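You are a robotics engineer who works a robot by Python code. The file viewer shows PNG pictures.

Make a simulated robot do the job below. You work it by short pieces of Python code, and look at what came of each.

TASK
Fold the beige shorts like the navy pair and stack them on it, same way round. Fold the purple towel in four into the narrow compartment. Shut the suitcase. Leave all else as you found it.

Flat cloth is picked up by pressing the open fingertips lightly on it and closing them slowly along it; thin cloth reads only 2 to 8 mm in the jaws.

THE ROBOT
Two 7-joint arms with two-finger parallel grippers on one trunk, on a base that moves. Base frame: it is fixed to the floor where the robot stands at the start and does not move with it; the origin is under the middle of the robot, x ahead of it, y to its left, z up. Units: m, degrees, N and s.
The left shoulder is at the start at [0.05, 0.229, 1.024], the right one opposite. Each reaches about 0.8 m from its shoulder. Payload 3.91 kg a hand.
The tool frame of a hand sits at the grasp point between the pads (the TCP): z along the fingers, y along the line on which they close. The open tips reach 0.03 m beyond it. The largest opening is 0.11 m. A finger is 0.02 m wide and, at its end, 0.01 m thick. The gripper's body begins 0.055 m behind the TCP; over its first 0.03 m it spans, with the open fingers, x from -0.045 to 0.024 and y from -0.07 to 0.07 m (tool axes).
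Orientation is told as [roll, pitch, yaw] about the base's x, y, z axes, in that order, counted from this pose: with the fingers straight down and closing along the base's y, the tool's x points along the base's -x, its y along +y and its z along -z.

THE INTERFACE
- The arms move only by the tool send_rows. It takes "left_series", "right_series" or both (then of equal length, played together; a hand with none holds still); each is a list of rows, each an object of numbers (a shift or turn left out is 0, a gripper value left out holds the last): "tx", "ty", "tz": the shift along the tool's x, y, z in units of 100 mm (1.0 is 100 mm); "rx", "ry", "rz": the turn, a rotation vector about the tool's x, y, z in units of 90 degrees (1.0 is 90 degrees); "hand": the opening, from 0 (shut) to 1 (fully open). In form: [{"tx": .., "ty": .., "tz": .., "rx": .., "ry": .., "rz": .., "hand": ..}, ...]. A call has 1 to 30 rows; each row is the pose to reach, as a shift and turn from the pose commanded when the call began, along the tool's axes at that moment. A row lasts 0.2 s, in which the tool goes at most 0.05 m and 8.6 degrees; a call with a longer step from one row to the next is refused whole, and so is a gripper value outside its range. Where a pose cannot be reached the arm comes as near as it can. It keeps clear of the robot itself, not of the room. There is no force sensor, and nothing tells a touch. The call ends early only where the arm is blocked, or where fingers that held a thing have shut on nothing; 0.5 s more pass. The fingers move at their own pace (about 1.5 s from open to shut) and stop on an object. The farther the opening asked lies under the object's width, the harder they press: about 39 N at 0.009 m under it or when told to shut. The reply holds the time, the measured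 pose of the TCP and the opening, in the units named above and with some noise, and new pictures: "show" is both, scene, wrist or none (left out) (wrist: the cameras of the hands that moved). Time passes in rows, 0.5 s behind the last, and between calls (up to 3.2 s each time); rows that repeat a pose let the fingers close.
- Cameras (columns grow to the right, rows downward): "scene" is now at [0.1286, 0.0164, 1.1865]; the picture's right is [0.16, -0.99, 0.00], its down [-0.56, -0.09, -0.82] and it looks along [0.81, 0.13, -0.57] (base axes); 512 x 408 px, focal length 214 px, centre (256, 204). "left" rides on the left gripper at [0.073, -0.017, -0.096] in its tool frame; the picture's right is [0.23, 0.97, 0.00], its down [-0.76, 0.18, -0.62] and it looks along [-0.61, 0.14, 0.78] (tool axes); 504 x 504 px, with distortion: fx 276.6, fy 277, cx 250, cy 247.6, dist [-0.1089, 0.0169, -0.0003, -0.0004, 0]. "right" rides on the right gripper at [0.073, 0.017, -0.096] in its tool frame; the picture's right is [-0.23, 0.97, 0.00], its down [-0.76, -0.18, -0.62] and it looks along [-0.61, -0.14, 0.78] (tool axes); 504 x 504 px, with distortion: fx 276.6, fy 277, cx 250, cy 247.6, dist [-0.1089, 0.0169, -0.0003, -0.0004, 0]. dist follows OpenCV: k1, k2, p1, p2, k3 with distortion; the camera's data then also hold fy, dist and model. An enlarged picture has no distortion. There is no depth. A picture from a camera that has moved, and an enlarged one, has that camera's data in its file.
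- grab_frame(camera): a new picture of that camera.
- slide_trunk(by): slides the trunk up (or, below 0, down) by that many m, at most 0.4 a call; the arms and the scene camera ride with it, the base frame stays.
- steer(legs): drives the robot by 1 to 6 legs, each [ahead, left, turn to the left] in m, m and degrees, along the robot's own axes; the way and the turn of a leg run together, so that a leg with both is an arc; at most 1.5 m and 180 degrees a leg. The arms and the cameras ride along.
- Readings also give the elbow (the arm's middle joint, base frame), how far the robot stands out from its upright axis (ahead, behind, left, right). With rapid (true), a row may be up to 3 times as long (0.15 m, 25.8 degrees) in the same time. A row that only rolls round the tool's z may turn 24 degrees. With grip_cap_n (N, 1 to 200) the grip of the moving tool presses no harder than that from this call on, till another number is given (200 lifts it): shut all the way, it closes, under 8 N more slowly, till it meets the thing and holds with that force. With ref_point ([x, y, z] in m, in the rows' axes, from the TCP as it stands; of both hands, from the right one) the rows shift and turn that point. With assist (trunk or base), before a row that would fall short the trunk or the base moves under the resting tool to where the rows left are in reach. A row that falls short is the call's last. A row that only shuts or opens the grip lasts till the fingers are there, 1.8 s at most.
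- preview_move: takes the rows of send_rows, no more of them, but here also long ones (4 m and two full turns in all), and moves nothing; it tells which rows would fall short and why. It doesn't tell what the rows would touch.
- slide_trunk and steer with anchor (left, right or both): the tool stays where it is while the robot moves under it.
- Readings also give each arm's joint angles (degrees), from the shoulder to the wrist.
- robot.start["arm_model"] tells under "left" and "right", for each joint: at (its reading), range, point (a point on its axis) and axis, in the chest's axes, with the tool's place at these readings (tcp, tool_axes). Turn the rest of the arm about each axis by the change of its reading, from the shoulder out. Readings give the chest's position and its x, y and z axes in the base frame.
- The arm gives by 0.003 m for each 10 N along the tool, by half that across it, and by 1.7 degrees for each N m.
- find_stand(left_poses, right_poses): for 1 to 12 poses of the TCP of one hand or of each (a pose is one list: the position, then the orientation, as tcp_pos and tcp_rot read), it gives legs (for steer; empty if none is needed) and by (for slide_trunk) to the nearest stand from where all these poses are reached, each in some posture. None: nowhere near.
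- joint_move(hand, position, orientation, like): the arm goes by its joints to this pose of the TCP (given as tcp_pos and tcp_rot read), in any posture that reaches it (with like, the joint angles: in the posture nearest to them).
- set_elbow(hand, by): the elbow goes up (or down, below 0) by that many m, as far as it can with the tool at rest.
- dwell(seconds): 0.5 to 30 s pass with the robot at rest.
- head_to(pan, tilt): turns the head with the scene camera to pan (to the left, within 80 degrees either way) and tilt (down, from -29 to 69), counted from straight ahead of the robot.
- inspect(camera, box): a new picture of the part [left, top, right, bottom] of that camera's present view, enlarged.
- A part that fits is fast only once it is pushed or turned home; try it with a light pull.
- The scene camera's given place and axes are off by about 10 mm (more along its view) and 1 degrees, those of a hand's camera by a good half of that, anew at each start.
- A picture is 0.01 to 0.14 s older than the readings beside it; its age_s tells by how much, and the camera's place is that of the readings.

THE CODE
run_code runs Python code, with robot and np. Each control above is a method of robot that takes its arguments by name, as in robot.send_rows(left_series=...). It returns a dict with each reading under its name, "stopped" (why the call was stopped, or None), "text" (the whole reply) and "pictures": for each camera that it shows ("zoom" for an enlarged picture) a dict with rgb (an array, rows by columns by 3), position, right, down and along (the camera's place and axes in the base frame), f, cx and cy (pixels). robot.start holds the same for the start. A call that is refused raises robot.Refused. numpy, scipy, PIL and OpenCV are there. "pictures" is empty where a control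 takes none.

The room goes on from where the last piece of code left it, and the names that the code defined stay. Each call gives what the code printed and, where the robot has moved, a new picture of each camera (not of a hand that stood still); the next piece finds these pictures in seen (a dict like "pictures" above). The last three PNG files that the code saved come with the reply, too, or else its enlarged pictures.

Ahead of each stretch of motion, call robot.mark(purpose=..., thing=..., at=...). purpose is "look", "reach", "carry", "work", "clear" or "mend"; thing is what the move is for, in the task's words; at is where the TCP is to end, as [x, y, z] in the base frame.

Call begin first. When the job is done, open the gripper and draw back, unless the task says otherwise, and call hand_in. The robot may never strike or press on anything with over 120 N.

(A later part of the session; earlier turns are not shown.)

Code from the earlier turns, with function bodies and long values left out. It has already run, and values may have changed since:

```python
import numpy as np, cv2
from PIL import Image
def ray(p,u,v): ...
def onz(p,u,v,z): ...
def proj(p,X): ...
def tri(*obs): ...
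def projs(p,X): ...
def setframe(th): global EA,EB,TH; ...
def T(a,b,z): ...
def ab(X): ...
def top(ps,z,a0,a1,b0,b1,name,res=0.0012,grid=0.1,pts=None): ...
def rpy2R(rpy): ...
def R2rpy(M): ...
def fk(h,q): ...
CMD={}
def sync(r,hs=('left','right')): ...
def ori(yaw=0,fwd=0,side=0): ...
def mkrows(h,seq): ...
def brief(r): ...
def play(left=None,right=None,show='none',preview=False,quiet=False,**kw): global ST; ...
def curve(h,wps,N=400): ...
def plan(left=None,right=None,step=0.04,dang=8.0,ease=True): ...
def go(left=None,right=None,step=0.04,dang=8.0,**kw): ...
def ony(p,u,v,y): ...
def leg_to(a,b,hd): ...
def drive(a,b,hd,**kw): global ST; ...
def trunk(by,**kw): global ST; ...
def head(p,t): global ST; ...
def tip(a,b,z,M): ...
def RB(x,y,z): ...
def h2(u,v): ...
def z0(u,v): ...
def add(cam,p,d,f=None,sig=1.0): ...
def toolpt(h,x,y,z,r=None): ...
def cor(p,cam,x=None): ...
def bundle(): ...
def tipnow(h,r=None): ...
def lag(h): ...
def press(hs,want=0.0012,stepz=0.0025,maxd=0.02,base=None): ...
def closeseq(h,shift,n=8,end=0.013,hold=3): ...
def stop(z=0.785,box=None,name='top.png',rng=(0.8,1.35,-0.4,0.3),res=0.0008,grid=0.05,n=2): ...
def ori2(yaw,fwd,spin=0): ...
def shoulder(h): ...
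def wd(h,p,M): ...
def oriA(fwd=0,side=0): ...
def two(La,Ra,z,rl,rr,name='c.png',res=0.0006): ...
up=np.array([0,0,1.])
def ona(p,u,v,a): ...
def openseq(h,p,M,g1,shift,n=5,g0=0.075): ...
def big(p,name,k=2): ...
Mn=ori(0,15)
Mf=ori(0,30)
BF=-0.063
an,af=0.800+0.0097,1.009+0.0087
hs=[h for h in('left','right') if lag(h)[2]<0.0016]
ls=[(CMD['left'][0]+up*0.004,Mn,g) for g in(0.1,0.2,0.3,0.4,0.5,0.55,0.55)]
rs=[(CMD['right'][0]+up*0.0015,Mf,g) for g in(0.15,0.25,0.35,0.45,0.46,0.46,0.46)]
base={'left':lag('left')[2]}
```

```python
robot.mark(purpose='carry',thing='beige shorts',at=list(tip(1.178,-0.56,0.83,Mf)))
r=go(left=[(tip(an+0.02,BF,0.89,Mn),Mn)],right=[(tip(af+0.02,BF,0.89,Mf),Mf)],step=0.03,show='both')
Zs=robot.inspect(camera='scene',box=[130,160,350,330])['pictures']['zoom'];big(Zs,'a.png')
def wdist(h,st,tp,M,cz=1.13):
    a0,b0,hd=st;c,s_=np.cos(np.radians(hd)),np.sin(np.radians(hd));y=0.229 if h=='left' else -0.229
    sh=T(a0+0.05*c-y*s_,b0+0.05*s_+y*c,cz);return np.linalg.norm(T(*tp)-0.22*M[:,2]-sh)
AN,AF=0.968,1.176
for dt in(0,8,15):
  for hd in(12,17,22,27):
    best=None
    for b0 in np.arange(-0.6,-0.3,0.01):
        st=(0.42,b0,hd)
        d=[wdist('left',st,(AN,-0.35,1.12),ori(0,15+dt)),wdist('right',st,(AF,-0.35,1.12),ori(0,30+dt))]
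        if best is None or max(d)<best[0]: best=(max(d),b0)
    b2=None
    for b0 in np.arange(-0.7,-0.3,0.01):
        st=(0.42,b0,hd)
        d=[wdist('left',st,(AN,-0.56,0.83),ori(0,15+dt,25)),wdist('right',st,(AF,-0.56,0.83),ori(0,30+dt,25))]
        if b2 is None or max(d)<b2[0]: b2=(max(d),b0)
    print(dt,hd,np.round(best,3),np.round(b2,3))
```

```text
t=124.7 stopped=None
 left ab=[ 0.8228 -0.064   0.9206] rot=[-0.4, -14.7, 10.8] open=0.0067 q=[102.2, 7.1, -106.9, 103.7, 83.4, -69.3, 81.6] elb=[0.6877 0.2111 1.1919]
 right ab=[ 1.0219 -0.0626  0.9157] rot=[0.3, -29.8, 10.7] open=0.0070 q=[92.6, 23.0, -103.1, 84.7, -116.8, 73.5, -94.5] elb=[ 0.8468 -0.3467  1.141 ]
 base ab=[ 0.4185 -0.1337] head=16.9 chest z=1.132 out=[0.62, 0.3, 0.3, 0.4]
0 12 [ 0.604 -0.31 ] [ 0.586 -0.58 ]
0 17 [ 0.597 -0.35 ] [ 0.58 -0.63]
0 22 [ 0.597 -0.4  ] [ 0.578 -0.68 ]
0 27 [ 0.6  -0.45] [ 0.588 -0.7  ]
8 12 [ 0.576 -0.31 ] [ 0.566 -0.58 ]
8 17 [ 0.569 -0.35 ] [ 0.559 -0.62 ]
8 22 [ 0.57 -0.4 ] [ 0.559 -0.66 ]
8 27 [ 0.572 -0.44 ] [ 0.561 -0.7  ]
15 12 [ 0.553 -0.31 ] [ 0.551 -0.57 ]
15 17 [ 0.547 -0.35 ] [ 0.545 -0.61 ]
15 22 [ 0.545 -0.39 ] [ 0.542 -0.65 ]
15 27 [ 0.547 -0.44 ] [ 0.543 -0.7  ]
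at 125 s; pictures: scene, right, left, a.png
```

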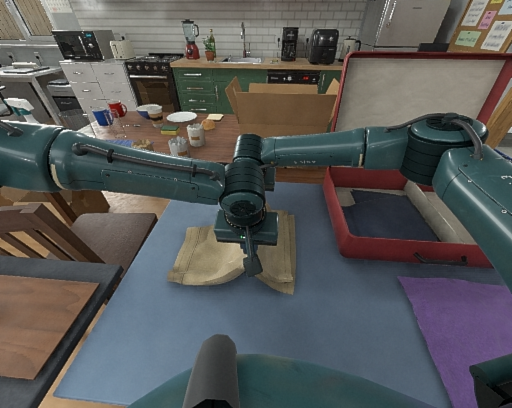

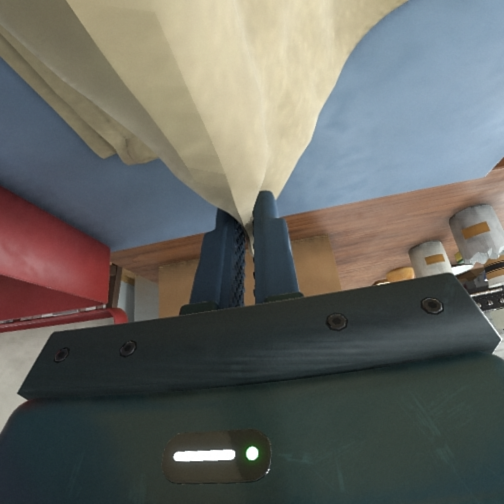

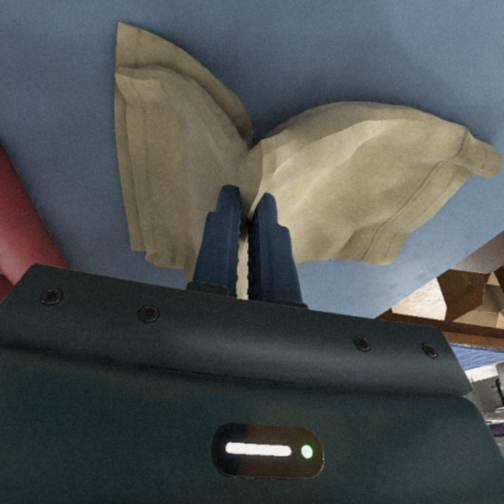

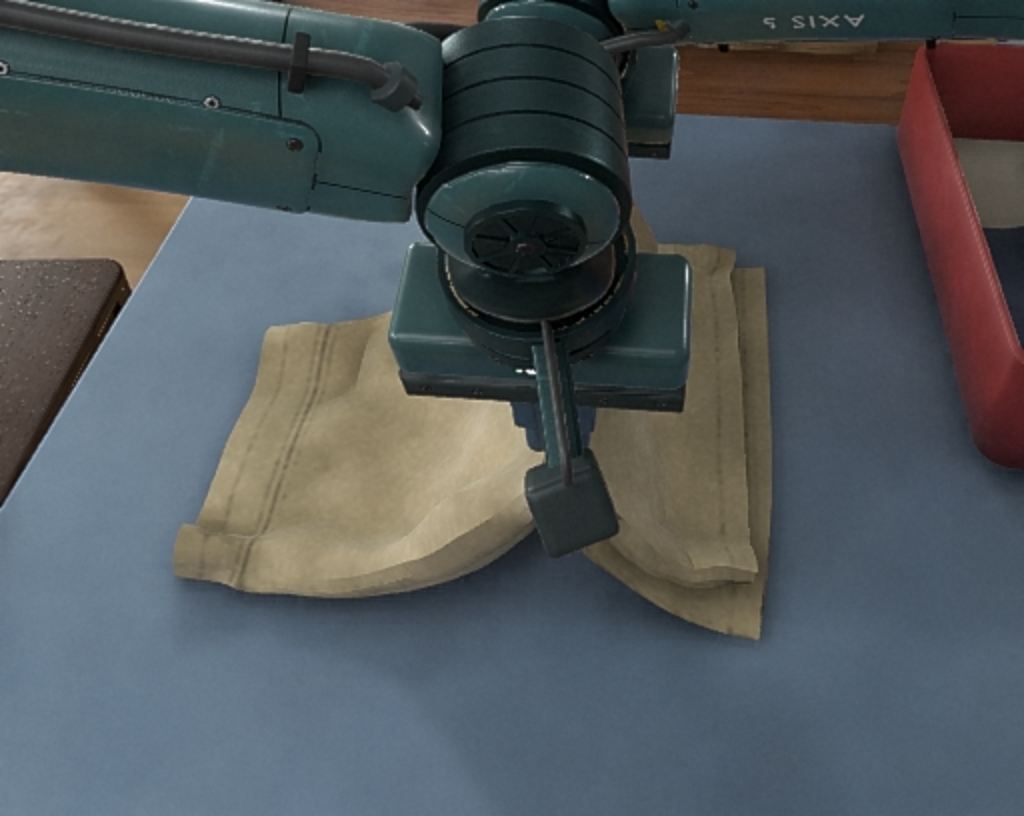

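```python
Mn2=ori(0,23);Mf2=ori(0,38)
pl=plan(left=[(tip(0.875,-0.068,1.02,ori(0,17)),ori(0,17)),(tip(AN,-0.085,1.135,Mn2),Mn2)],right=[(tip(1.083,-0.068,1.02,ori(0,32)),ori(0,32)),(tip(AF,-0.085,1.135,Mf2),Mf2)],step=0.03)
print(wd('left',*pl['left'][-1][:2]),wd('right',*pl['right'][-1][:2]))
r=play(**pl,preview=True)
if 'every row' in r['text']:
    r=play(**pl,show='both')
    Zs=robot.inspect(camera='scene',box=[150,60,400,260])['pictures']['zoom'];big(Zs,'a.png')
    print(tipnow('left'),tipnow('right'))
```

```text
0.5560636043058756 0.5942080545965579
left hand would fall short: row 11 (row 11: the arm would meet the other arm; short by 0.011 m and 0.0 degrees; another posture of the arm reaches the last pose; with assist the robot looks for a place from which the rows are in reach)
at 125 s; pictures: scene
```

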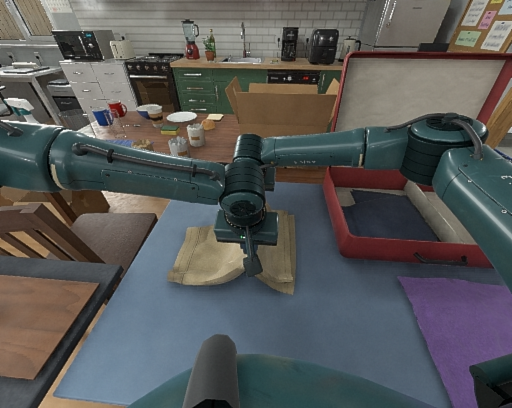

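```python
for tn,tf in((27,37),(30,37),(25,35),(33,38)):
    Mn2=ori(0,tn);Mf2=ori(0,tf)
    pl=plan(left=[(tip(0.875,-0.068,1.02,ori(0,20)),ori(0,20)),(tip(AN,-0.09,1.135,Mn2),Mn2)],right=[(tip(1.083,-0.068,1.02,ori(0,32)),ori(0,32)),(tip(AF,-0.09,1.135,Mf2),Mf2)],step=0.03)
    print(tn,tf,wd('left',*pl['left'][-1][:2]),wd('right',*pl['right'][-1][:2]))
    r=play(**pl,preview=True)
```

```text
27 37 0.5433427481073553 0.5954070715625869
every row is in reach
30 37 0.5326169323115523 0.5954070715625869
every row is in reach
25 35 0.550534206763985 0.6021048880538227
left hand would fall short: row 11 (row 11: the arm would meet the other arm; short by 0.006 m and 0.0 degrees; another posture of the arm reaches the last pose; with assist the robot looks for a place from which the rows are in reach)
33 38 0.5219956680386598 0.5920945020598274
every row is in reach
at 125 s; pictures: scene
```

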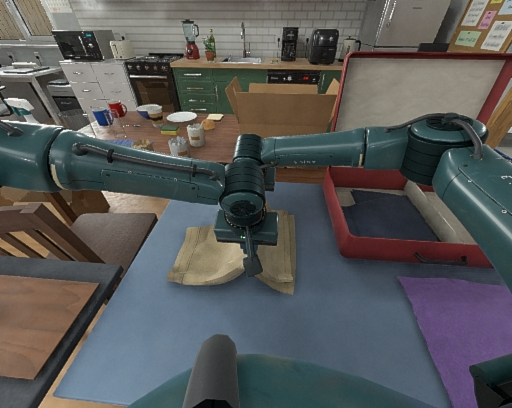

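```python
Mn2=ori(0,28);Mf2=ori(0,36)
pl=plan(left=[(tip(0.875,-0.07,1.02,ori(0,20)),ori(0,20)),(tip(AN,-0.11,1.135,Mn2),Mn2)],right=[(tip(1.083,-0.07,1.02,ori(0,32)),ori(0,32)),(tip(AF,-0.11,1.135,Mf2),Mf2)],step=0.03)
r=play(**pl,preview=True)
if 'every row' in r['text']:
    robot.mark(purpose='carry',thing='beige shorts',at=list(tip(AF,-0.35,1.135,Mf2)))
    r=play(**pl,show='both')
    Zs=robot.inspect(camera='scene',box=[150,60,400,260])['pictures']['zoom'];big(Zs,'a.png')
    print(tipnow('left'),tipnow('right'))
```

```text
every row is in reach
t=127.5 stopped=None
 left ab=[ 0.9555 -0.1096  1.1628] rot=[-0.3, -27.9, 11.1] open=0.0067 q=[118.1, -8.8, -90.7, 60.1, 94.4, -82.5, 54.0] elb=[0.6784 0.1184 1.274 ]
 right ab=[ 1.157  -0.1094  1.1586] rot=[-0.1, -36.1, 10.7] open=0.0070 q=[109.4, 14.1, -93.4, 41.9, -103.8, 79.1, -135.2] elb=[ 0.8297 -0.3027  1.2319]
 base ab=[ 0.4185 -0.1337] head=16.9 chest z=1.131 out=[0.74, 0.3, 0.3, 0.34]
[ 0.9696 -0.1097  1.1363] [ 1.1747 -0.1094  1.1344]
at 129 s; pictures: scene, right, left, a.png
```

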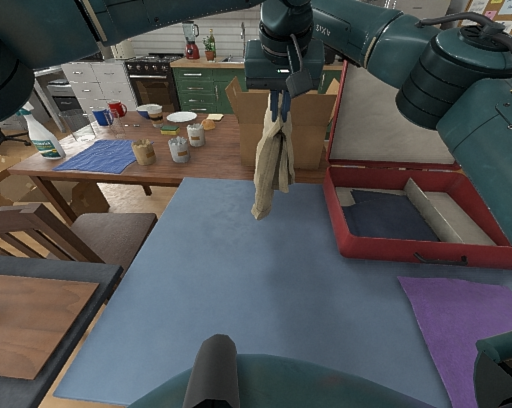

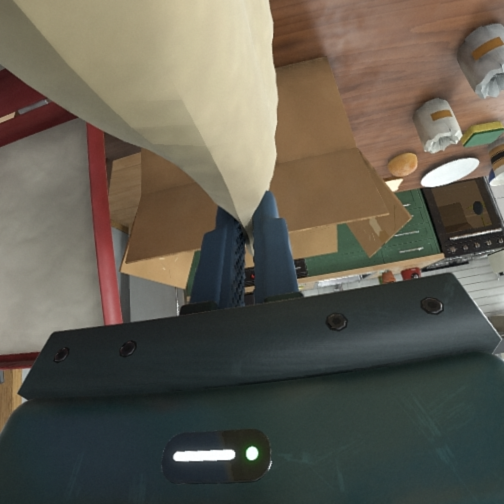

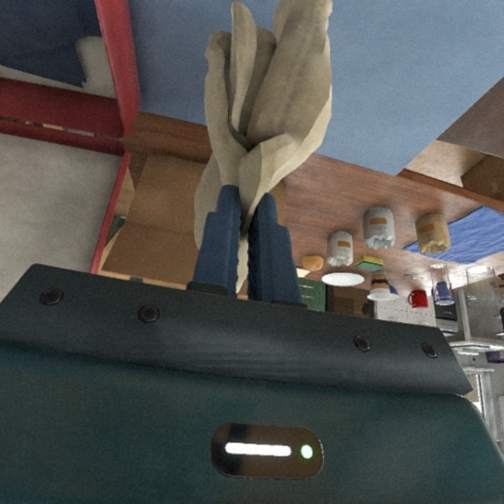

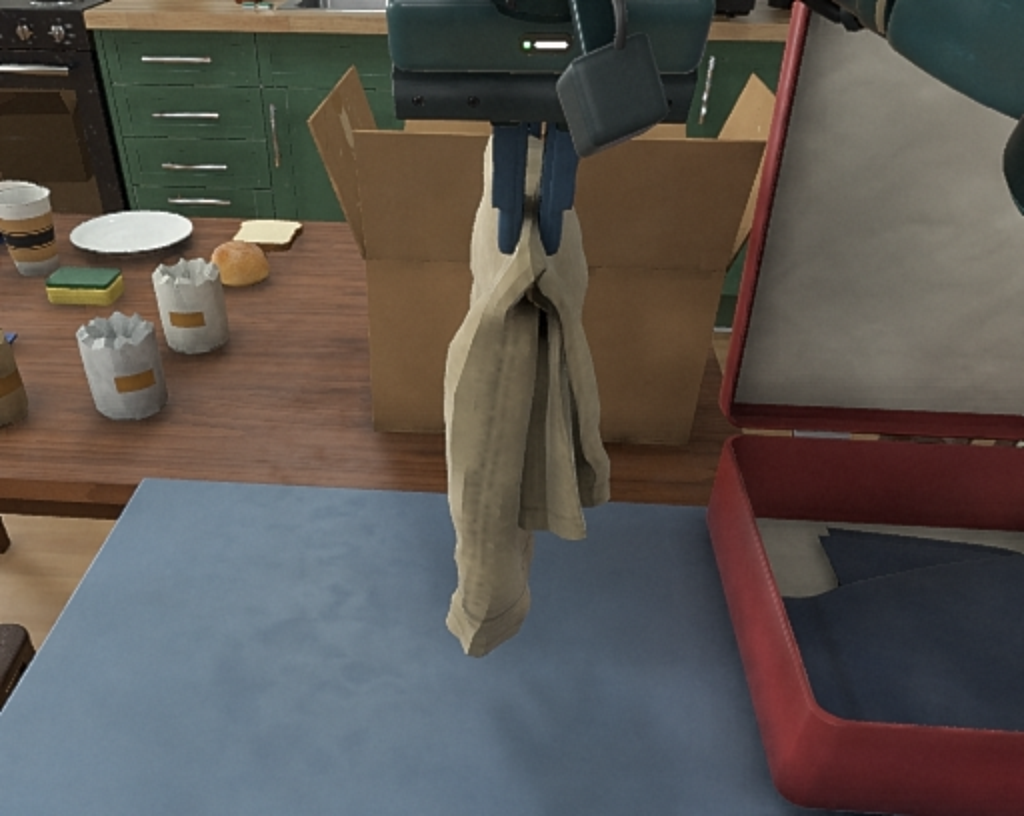

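```python
Sc=cor(Zs,'scene')
for uv in((475,655),(447,620),(447,370),(585,538),(608,500),(520,280)): print(uv,ona(Sc,*h2(*uv),0.935))
r=drive(0.42,-0.38,17)
print(tipnow('left'),tipnow('right'))
Zs=robot.inspect(camera='scene',box=[170,70,420,270])['pictures']['zoom'];big(Zs,'a.png')
```

```text
(475, 655) [ 0.935  -0.1006  0.8799]
(447, 620) [ 0.935  -0.0823  0.9094]
(447, 370) [ 0.935  -0.0816  1.0796]
(585, 538) [ 0.935  -0.1608  0.9789]
(608, 500) [ 0.935  -0.1704  1.0056]
(520, 280) [ 0.935  -0.1153  1.1261]
leg [-0.07  -0.236  0.1  ] took 6.5
t=134.0 stopped=None
 left ab=[ 0.9563 -0.359   1.1625] rot=[-0.3, -28.0, 11.1] open=0.0067 q=[118.1, -8.7, -90.8, 60.4, 94.3, -82.3, 54.1] elb=[ 0.6794 -0.1312  1.274 ]
 right ab=[ 1.1582 -0.3593  1.1586] rot=[-0.1, -36.2, 10.7] open=0.0070 q=[109.3, 14.0, -93.4, 41.8, -103.9, 79.0, -135.1] elb=[ 0.8303 -0.5532  1.2321]
 base ab=[ 0.4249 -0.3806] head=16.8 chest z=1.132 out=[0.74, 0.3, 0.3, 0.34]
[ 0.9704 -0.3591  1.136 ] [ 1.1759 -0.3593  1.1344]
at 135 s; pictures: scene, right, left, a.png
```

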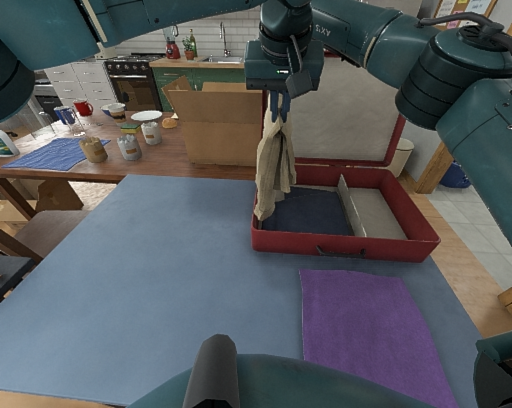

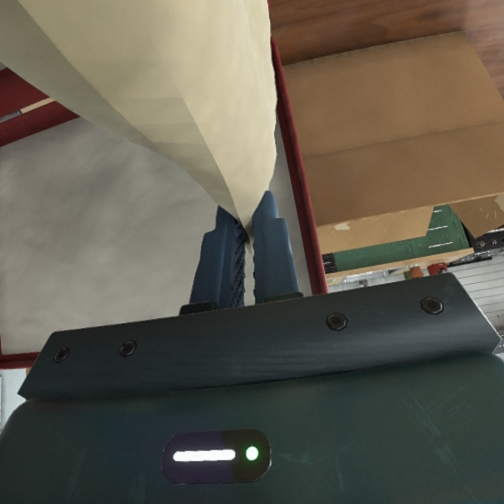

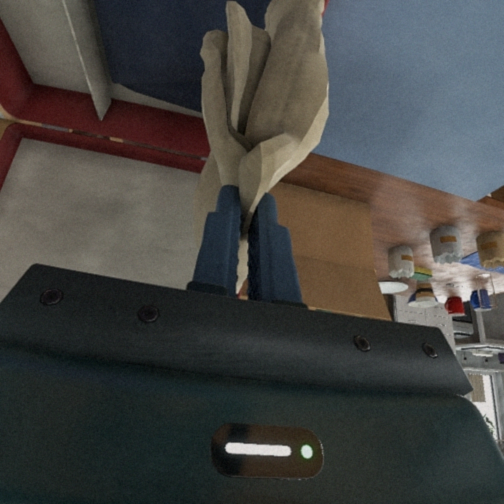

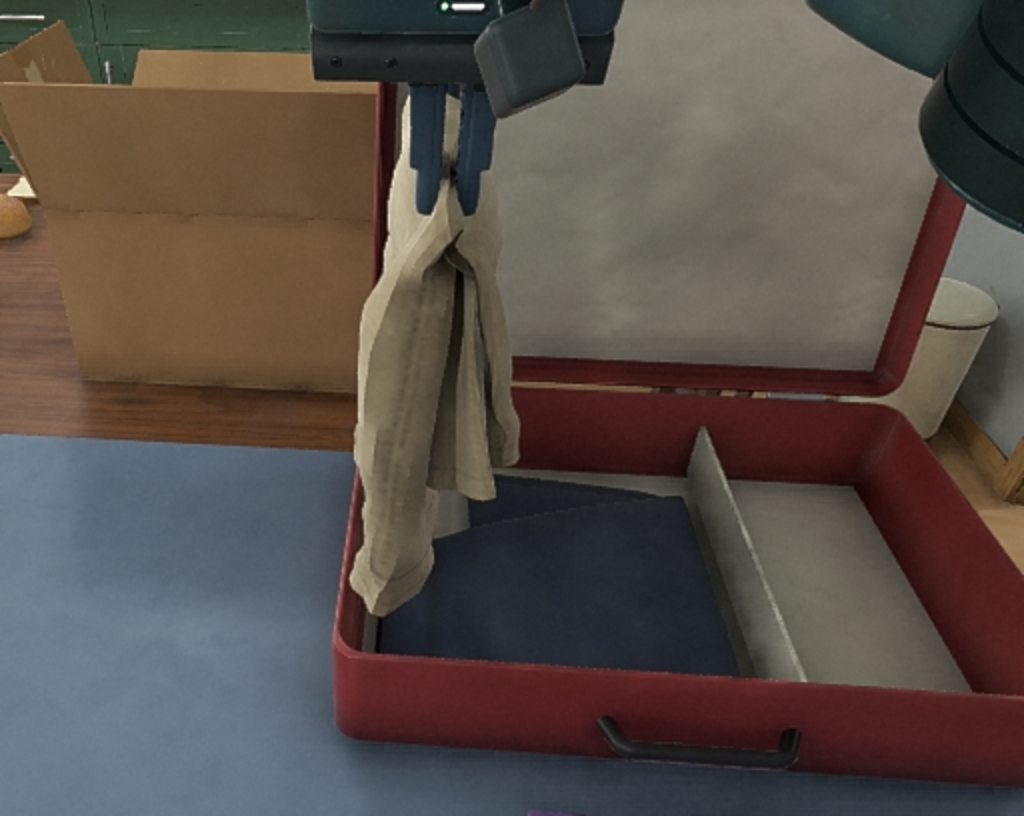

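```python
robot.mark(purpose='carry',thing='beige shorts',at=list(tip(AF,-0.555,0.84,Mf2)))
pl=plan(left=[(tip(AN+0.003,-0.35,1.06,Mn2),Mn2)],right=[(tip(AF+0.003,-0.35,1.06,Mf2),Mf2)],step=0.02)
r=play(**pl,preview=True)
if 'every row' in r['text']:
    r=play(**pl,show='both')
    Zs=robot.inspect(camera='scene',box=[225,130,385,270])['pictures']['zoom'];big(Zs,'a.png')
    print(tipnow('left'),tipnow('right'))
```

```text
every row is in reach
t=137.2 stopped=None
 left ab=[ 0.9576 -0.3496  1.0859] rot=[-0.3, -27.9, 10.6] open=0.0067 q=[111.7, -4.9, -95.6, 70.4, 89.0, -75.5, 60.2] elb=[ 0.691  -0.1068  1.2441]
 right ab=[ 1.161  -0.3506  1.0841] rot=[-0.2, -36.1, 10.6] open=0.0070 q=[103.2, 16.5, -95.9, 48.9, -107.1, 73.4, -128.0] elb=[ 0.8407 -0.5629  1.199 ]
 base ab=[ 0.425  -0.3809] head=16.8 chest z=1.132 out=[0.74, 0.3, 0.3, 0.36]
[ 0.9717 -0.3498  1.0594] [ 1.1787 -0.3507  1.0599]
at 138 s; pictures: scene, right, left, a.png
```

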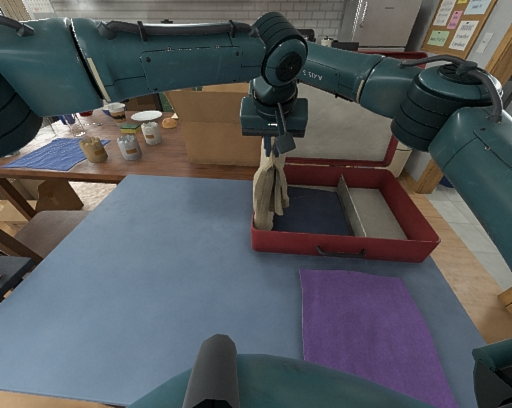

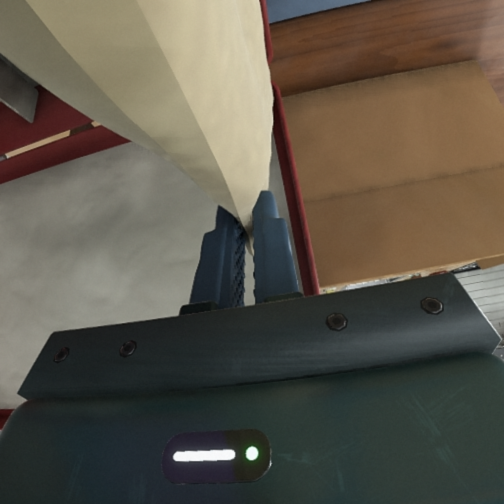

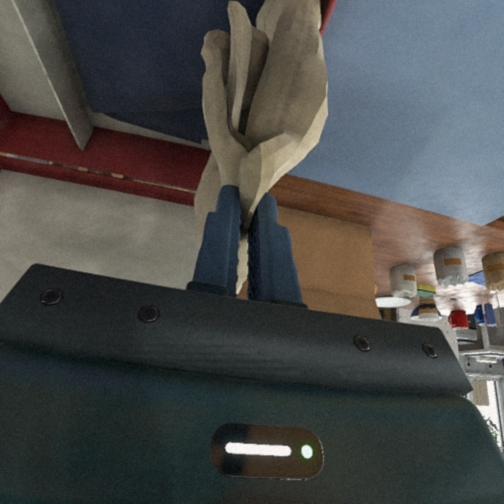

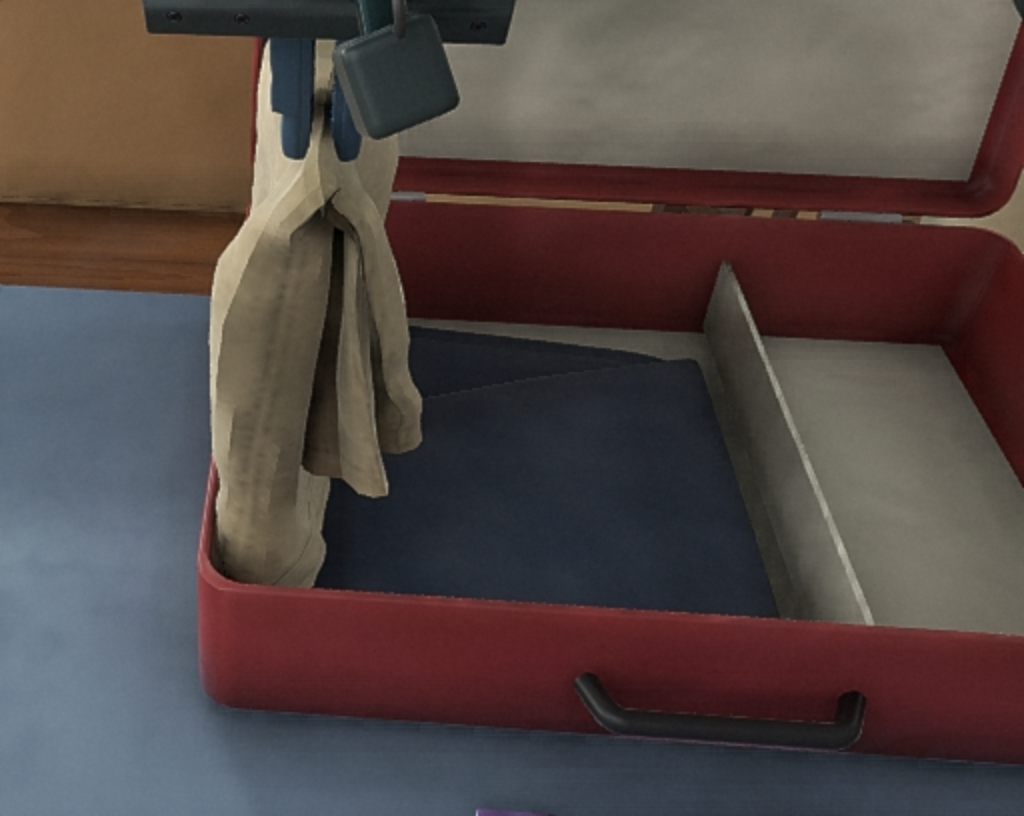

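```python
def both(ws,tn=28,tf=36,dn=0.003,df=0.003):
    return dict(left=[(tip(AN+dn,b,z,ori(0,tn,sg)),ori(0,tn,sg)) for b,z,sg in ws],right=[(tip(AF+df,b,z,ori(0,tf,sg)),ori(0,tf,sg)) for b,z,sg in ws])
pl=plan(**both([(-0.346,1.048,0),(-0.368,1.033,4),(-0.394,1.005,10),(-0.404,0.974,15)]),step=0.015)
r=play(**pl,preview=True)
if 'every row' in r['text']:
    r=play(**pl,show='both')
    Zs=robot.inspect(camera='scene',box=[235,145,375,265])['pictures']['zoom'];big(Zs,'a.png')
    print(tipnow('left'),tipnow('right'))
```

```text
every row is in reach
t=141.3 stopped=None
 left ab=[ 0.9581 -0.4108  0.999 ] rot=[16.5, -27.0, 3.1] open=0.0067 q=[100.3, -23.4, -97.7, 55.7, 73.1, -84.5, 60.1] elb=[ 0.706  -0.2012  1.179 ]
 right ab=[ 1.1601 -0.411   0.9973] rot=[18.2, -34.8, 0.0] open=0.0070 q=[93.6, 35.8, -93.8, 68.3, -108.7, 56.7, -119.0] elb=[ 0.8369 -0.6651  1.1471]
 base ab=[ 0.425  -0.3809] head=16.8 chest z=1.132 out=[0.73, 0.3, 0.3, 0.45]
[ 0.9721 -0.4041  0.9734] [ 1.1778 -0.4048  0.9739]
at 142 s; pictures: scene, right, left, a.png
```

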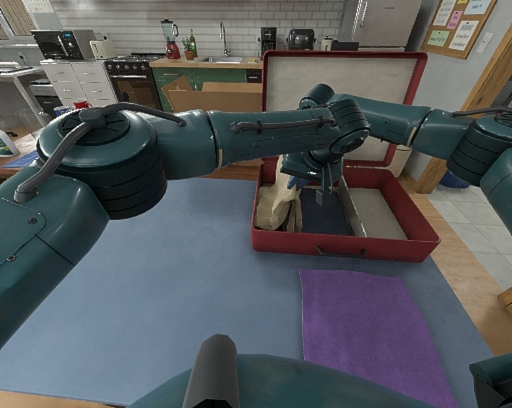

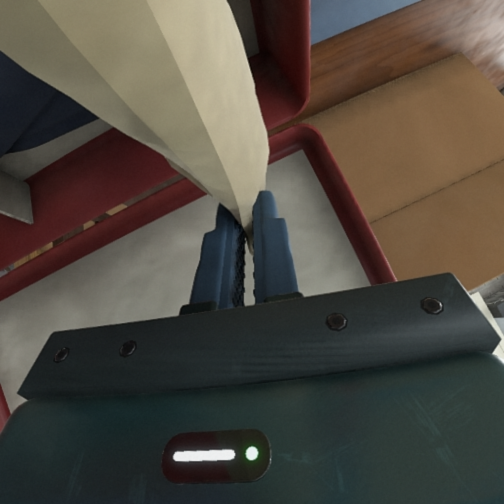

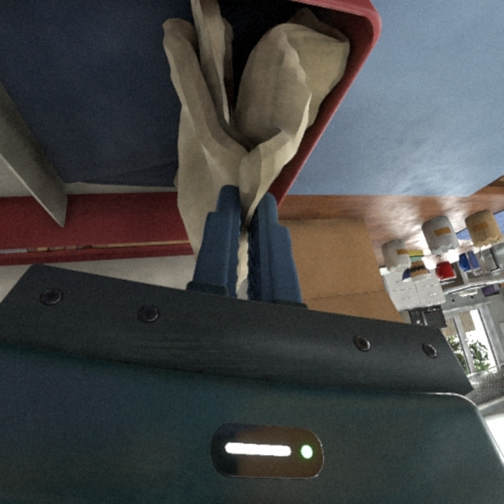

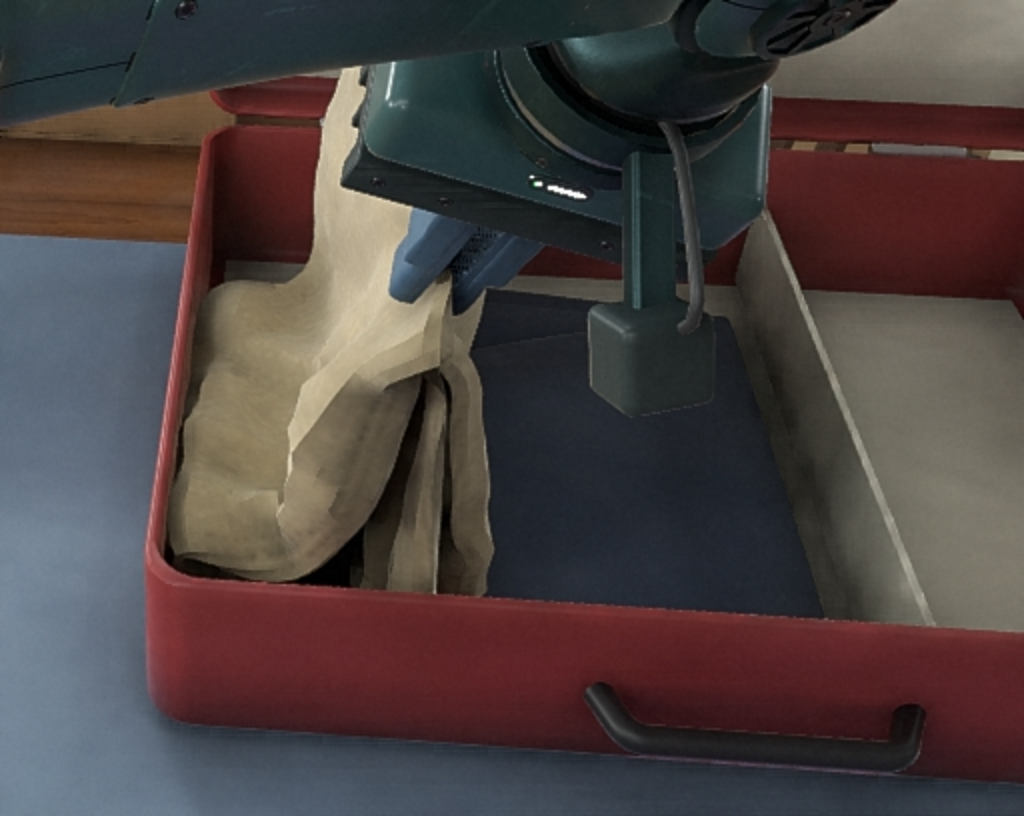

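```python
Z_l=robot.inspect(camera='left',box=[215,0,385,170])['pictures']['zoom']
im=np.clip(Z_l['rgb'].astype(float)*1.7,0,255).astype(np.uint8)
Image.fromarray(im[::-1,::-1]).resize((1008,1008),Image.BICUBIC).save('a.png')
Zq=robot.inspect(camera='scene',box=[245,175,320,240])['pictures']['zoom'];big(Zq,'b.png')
Lc=cor(seen['left'],'left');Sc=cor(Zs,'scene')
print('end',[(ab(X),e) for X,e in [tri((Lc,347,42),(Sc,*h2(172,545))),tri((Lc,283,25),(Sc,*h2(290,580)))]])
```

```text
end [(array([ 0.942 , -0.3199,  0.8559]), [0.002, 0.002]), (array([ 0.9441, -0.3663,  0.8399]), [0.0047, 0.0047])]
at 143 s; pictures: a.png, b.png
```

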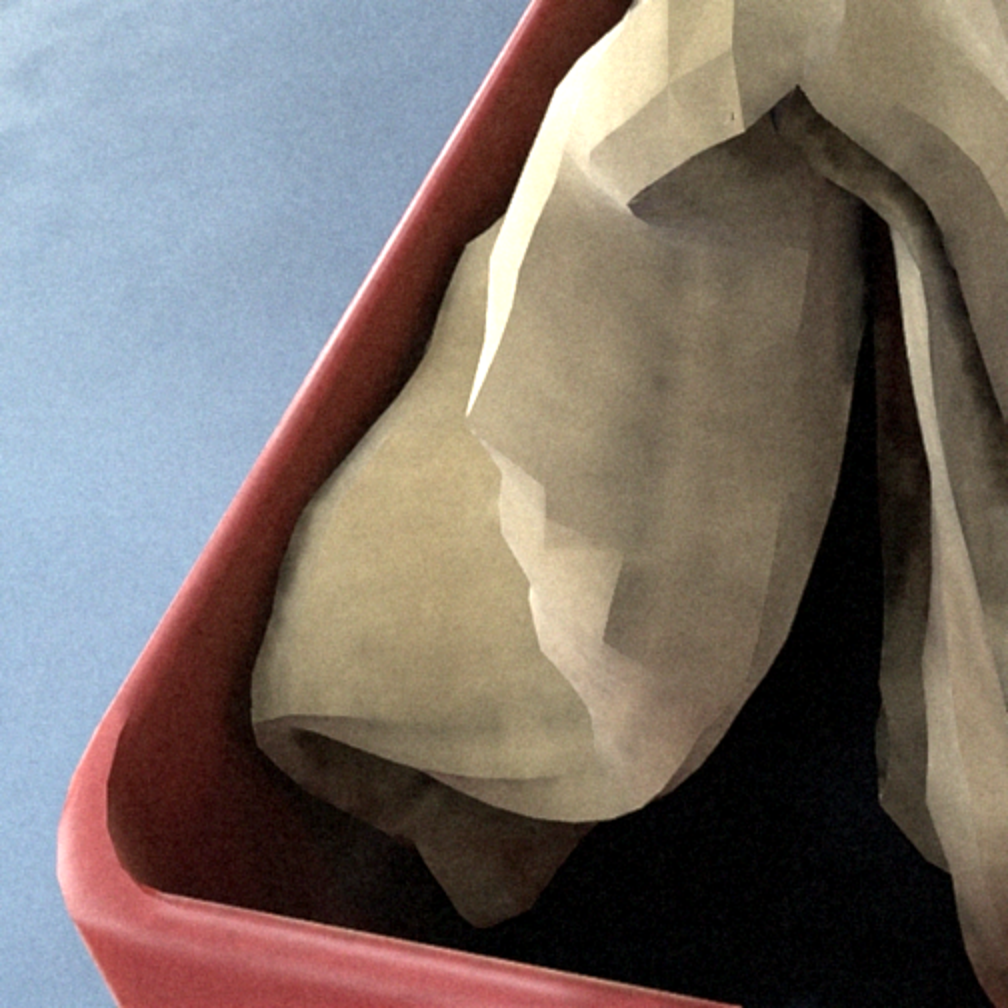

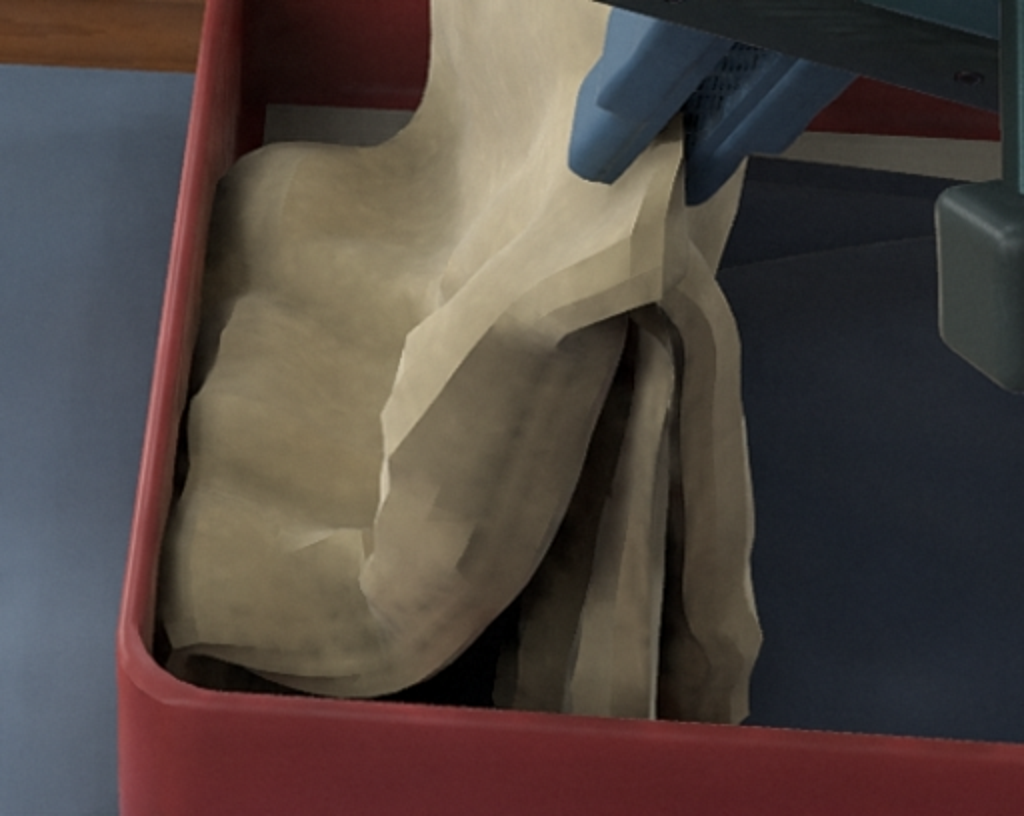

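```python
robot.mark(purpose='carry',thing='beige shorts',at=list(tip(AF,-0.565,0.845,Mf2)))
r=drive(0.42,-0.535,17,anchor='both')
print(tipnow('left'),tipnow('right'))
pl=plan(**both([(-0.425,0.958,15),(-0.49,0.945,15),(-0.545,0.92,15),(-0.575,0.885,15)],tn=26,tf=35),step=0.018)
r=play(**pl,preview=True)
```

```text
leg [-0.05  -0.146  0.2  ] took 5.7
t=147.0 stopped=None
 left ab=[ 0.9579 -0.4104  0.9994] rot=[16.7, -26.7, 3.1] open=0.0067 q=[101.6, 2.9, -99.4, 79.1, 71.8, -81.3, 58.1] elb=[ 0.6917 -0.2128  1.1911]
 right ab=[ 1.1613 -0.4099  0.9978] rot=[18.0, -34.6, 0.3] open=0.0070 q=[92.4, 6.5, -92.5, 37.6, -107.6, 57.4, -121.0] elb=[ 0.8349 -0.6599  1.143 ]
 base ab=[ 0.4212 -0.5337] head=17.2 chest z=1.131 out=[0.77, 0.3, 0.3, 0.3]
[ 0.9718 -0.4035  0.9737] [ 1.1789 -0.4037  0.9743]
left hand would fall short: row 11, 12, 13 (row 11: joint 2 at its end (1 is at the shoulder); short by 0.014 m and 0.0 degrees; no clear posture reaches the last pose from here; it does with the base 0.0 m ahead and -0.1 to the left; it does with the tool turned by [3.0, -14.0, -4.0] degrees about the base axes; with assist the robot looks for a place from which the rows are in reach)
at 148 s; pictures: scene
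```

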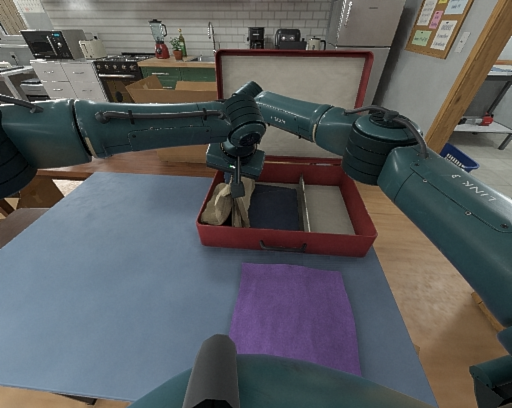

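```python
def both2(ws,tn=28,tf=35,dn=0.003,df=0.003):
    return dict(left=[(tip(AN+dn,b,z,ori(0,tn,sl)),ori(0,tn,sl)) for b,z,sl,sr in ws],right=[(tip(AF+df,b,z,ori(0,tf,sr)),ori(0,tf,sr)) for b,z,sl,sr in ws])
for sl,tn in((8,28),(4,28),(0,28),(8,24),(4,24)):
    pl=plan(**both2([(-0.425,0.958,15,15),(-0.49,0.945,13,15),(-0.545,0.92,sl+2,15),(-0.577,0.885,sl,15),(-0.572,0.85,sl,15)],tn=tn),step=0.018)
    print(sl,tn);r=play(**pl,preview=True)
```

```text
8 28
every row is in reach
4 28
every row is in reach
0 28
every row is in reach
8 24
left hand would fall short: row 12, 13, 14, 15 (row 12: joint 2 at its end (1 is at the shoulder); short by 0.015 m and 1.0 degrees; no clear posture reaches the last pose from here; it does with the base 0.1 m ahead and 0.0 to the left; it does with the tool turned by [-14.0, -2.0, -6.0] degrees about the base axes; with assist the robot looks for a place from which the rows are in reach)
4 24
every row is in reach
at 148 s; pictures: scene
```

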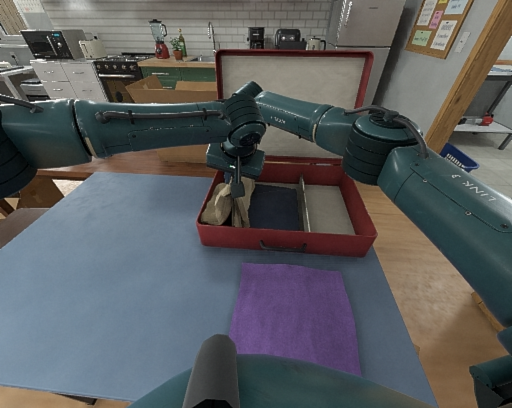

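```python
pl=plan(**both2([(-0.425,0.958,15,15),(-0.49,0.945,13,15),(-0.545,0.92,10,15),(-0.575,0.885,8,15)],tn=28),step=0.018)
r=play(**pl,show='both')
Zs=robot.inspect(camera='scene',box=[190,155,330,265])['pictures']['zoom'];big(Zs,'a.png')
print(tipnow('left'),tipnow('right'))
```

```text
t=151.3 stopped=None
 left ab=[ 0.9574 -0.579   0.9114] rot=[9.4, -27.9, 6.6] open=0.0067 q=[89.3, -23.9, -101.3, 54.3, 66.5, -75.1, 65.2] elb=[ 0.7045 -0.3558  1.123 ]
 right ab=[ 1.1607 -0.5827  0.9085] rot=[18.1, -33.5, 0.3] open=0.0070 q=[85.1, 36.8, -95.1, 65.5, -111.1, 48.2, -119.7] elb=[ 0.8317 -0.8229  1.106 ]
 base ab=[ 0.4212 -0.5338] head=17.2 chest z=1.130 out=[0.72, 0.3, 0.3, 0.46]
[ 0.9716 -0.5751  0.8852] [ 1.1779 -0.5763  0.8847]
at 152 s; pictures: scene, right, left, a.png
```

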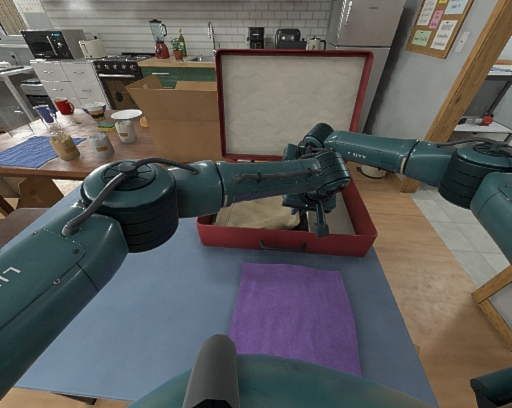

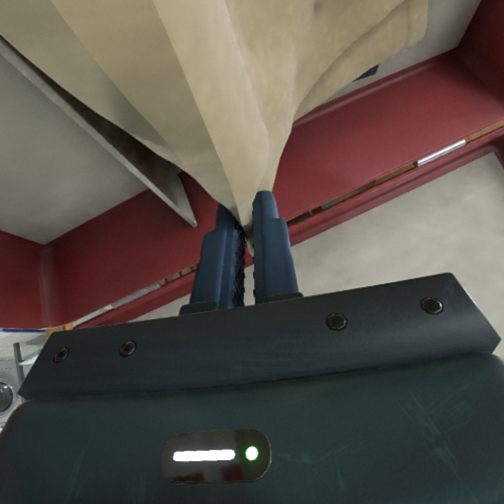

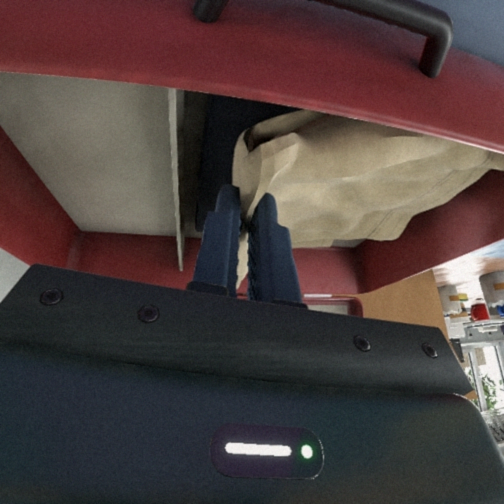

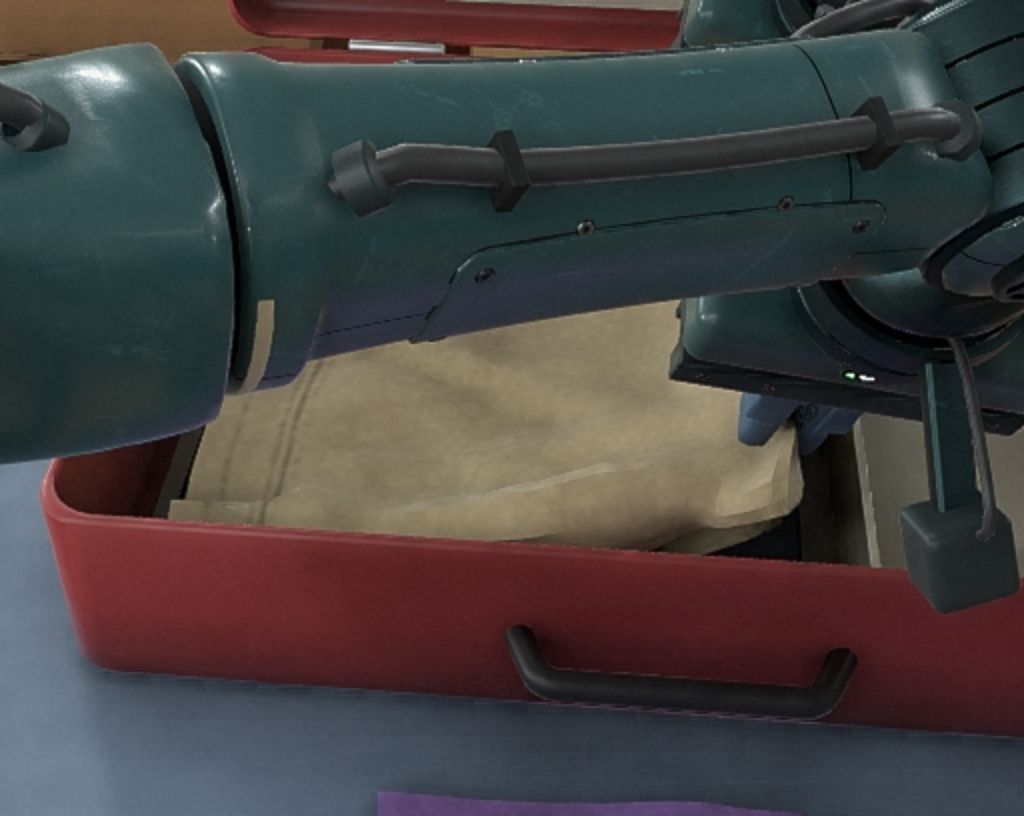

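```python
pl=plan(**both2([(-0.573,0.84,8,15)],tn=28),step=0.018)
pL,MLx,_=pl['left'][-1];pR,MRx,_=pl['right'][-1]
pl['left']+=[(pL,MLx,g) for g in(0.15,0.28,0.38,0.38)];pl['right']+=[(pR,MRx,g) for g in(0.15,0.28,0.38,0.38)]
r=play(**pl,preview=True)
if 'every row' in r['text']:
    r=play(**pl,show='both')
    Zs=robot.inspect(camera='scene',box=[190,155,330,265])['pictures']['zoom'];big(Zs,'a.png')
```

```text
every row is in reach
t=160.3 stopped=None
 left ab=[ 0.9574 -0.5773  0.8661] rot=[9.2, -27.9, 6.5] open=0.0417 q=[79.3, -23.8, -97.6, 51.7, 55.1, -74.9, 63.7] elb=[ 0.6993 -0.3568  1.078 ]
 right ab=[ 1.161  -0.58    0.8638] rot=[18.0, -33.5, 0.3] open=0.0420 q=[80.6, 34.5, -96.2, 61.8, -113.4, 43.4, -118.5] elb=[ 0.8328 -0.8122  1.086 ]
 base ab=[ 0.4212 -0.5338] head=17.2 chest z=1.132 out=[0.73, 0.3, 0.3, 0.45]
at 160 s; pictures: scene, right, left, a.png
```

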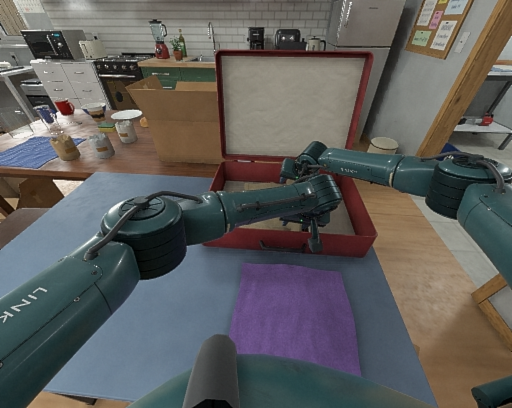

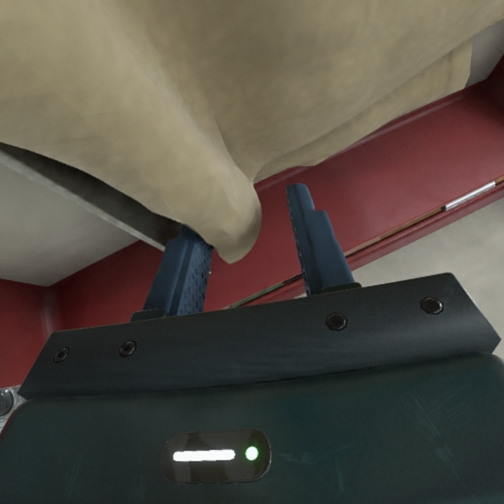

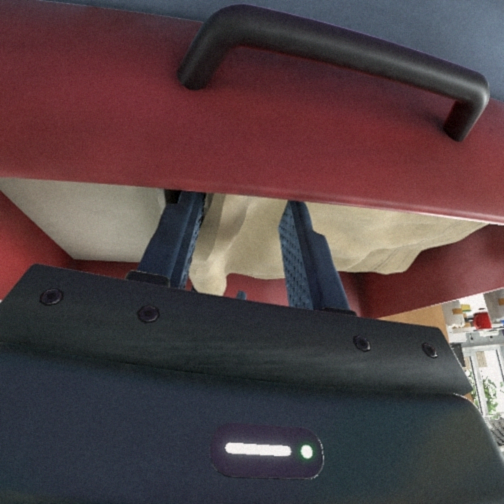

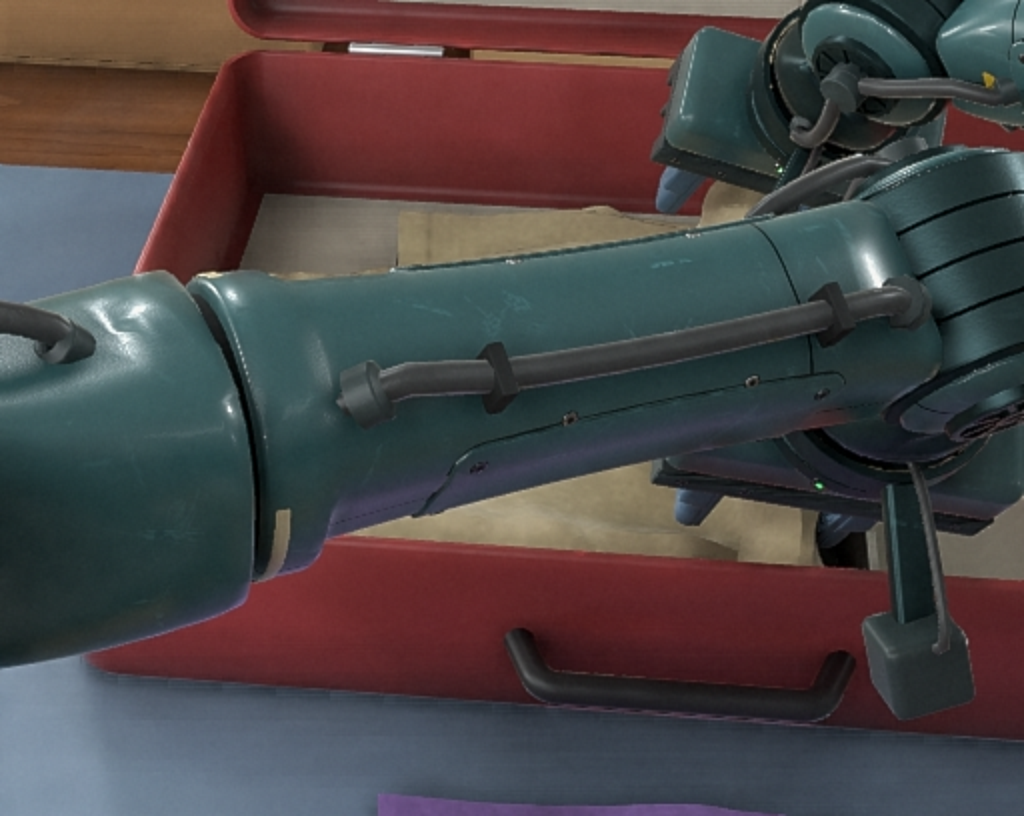

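```python
robot.mark(purpose='clear',thing='beige shorts',at=list(tip(1.10,-0.60,0.93,ori(0,25,10))))
pl=plan(left=[(tip(AN,-0.578,0.91,ori(0,28,6)),ori(0,28,6)),(tip(0.90,-0.46,0.95,ori(-10,18)),ori(-10,18)),(tip(0.80,-0.33,0.93,ori(-35,8)),ori(-35,8))],
        right=[(tip(AF,-0.58,0.90,ori(0,35,12)),ori(0,35,12)),(tip(1.15,-0.61,0.925,ori(0,30,8)),ori(0,30,8)),(tip(1.12,-0.63,0.94,ori(0,25,5)),ori(0,25,5))],step=0.04)
r=play(**pl,preview=True)
if 'every row' in r['text']:
    r=play(**pl,show='both')
    Zs=robot.inspect(camera='scene',box=[190,155,330,265])['pictures']['zoom'];big(Zs,'a.png')
```

```text
every row is in reach
t=163.1 stopped=None
 left ab=[ 0.7968 -0.3301  0.9597] rot=[4.3, -6.6, -24.8] open=0.0417 q=[84.4, 32.7, -81.0, 112.4, 81.1, -93.3, 26.2] elb=[ 0.6126 -0.0761  1.1099]
 right ab=[ 1.1072 -0.6331  0.9676] rot=[5.7, -25.0, 8.1] open=0.0420 q=[93.9, 45.0, -95.2, 77.7, -103.7, 68.7, -125.5] elb=[ 0.818  -0.8642  1.1472]
 base ab=[ 0.4212 -0.5339] head=17.2 chest z=1.133 out=[0.66, 0.3, 0.44, 0.49]
at 163 s; pictures: scene, right, left, a.png
```

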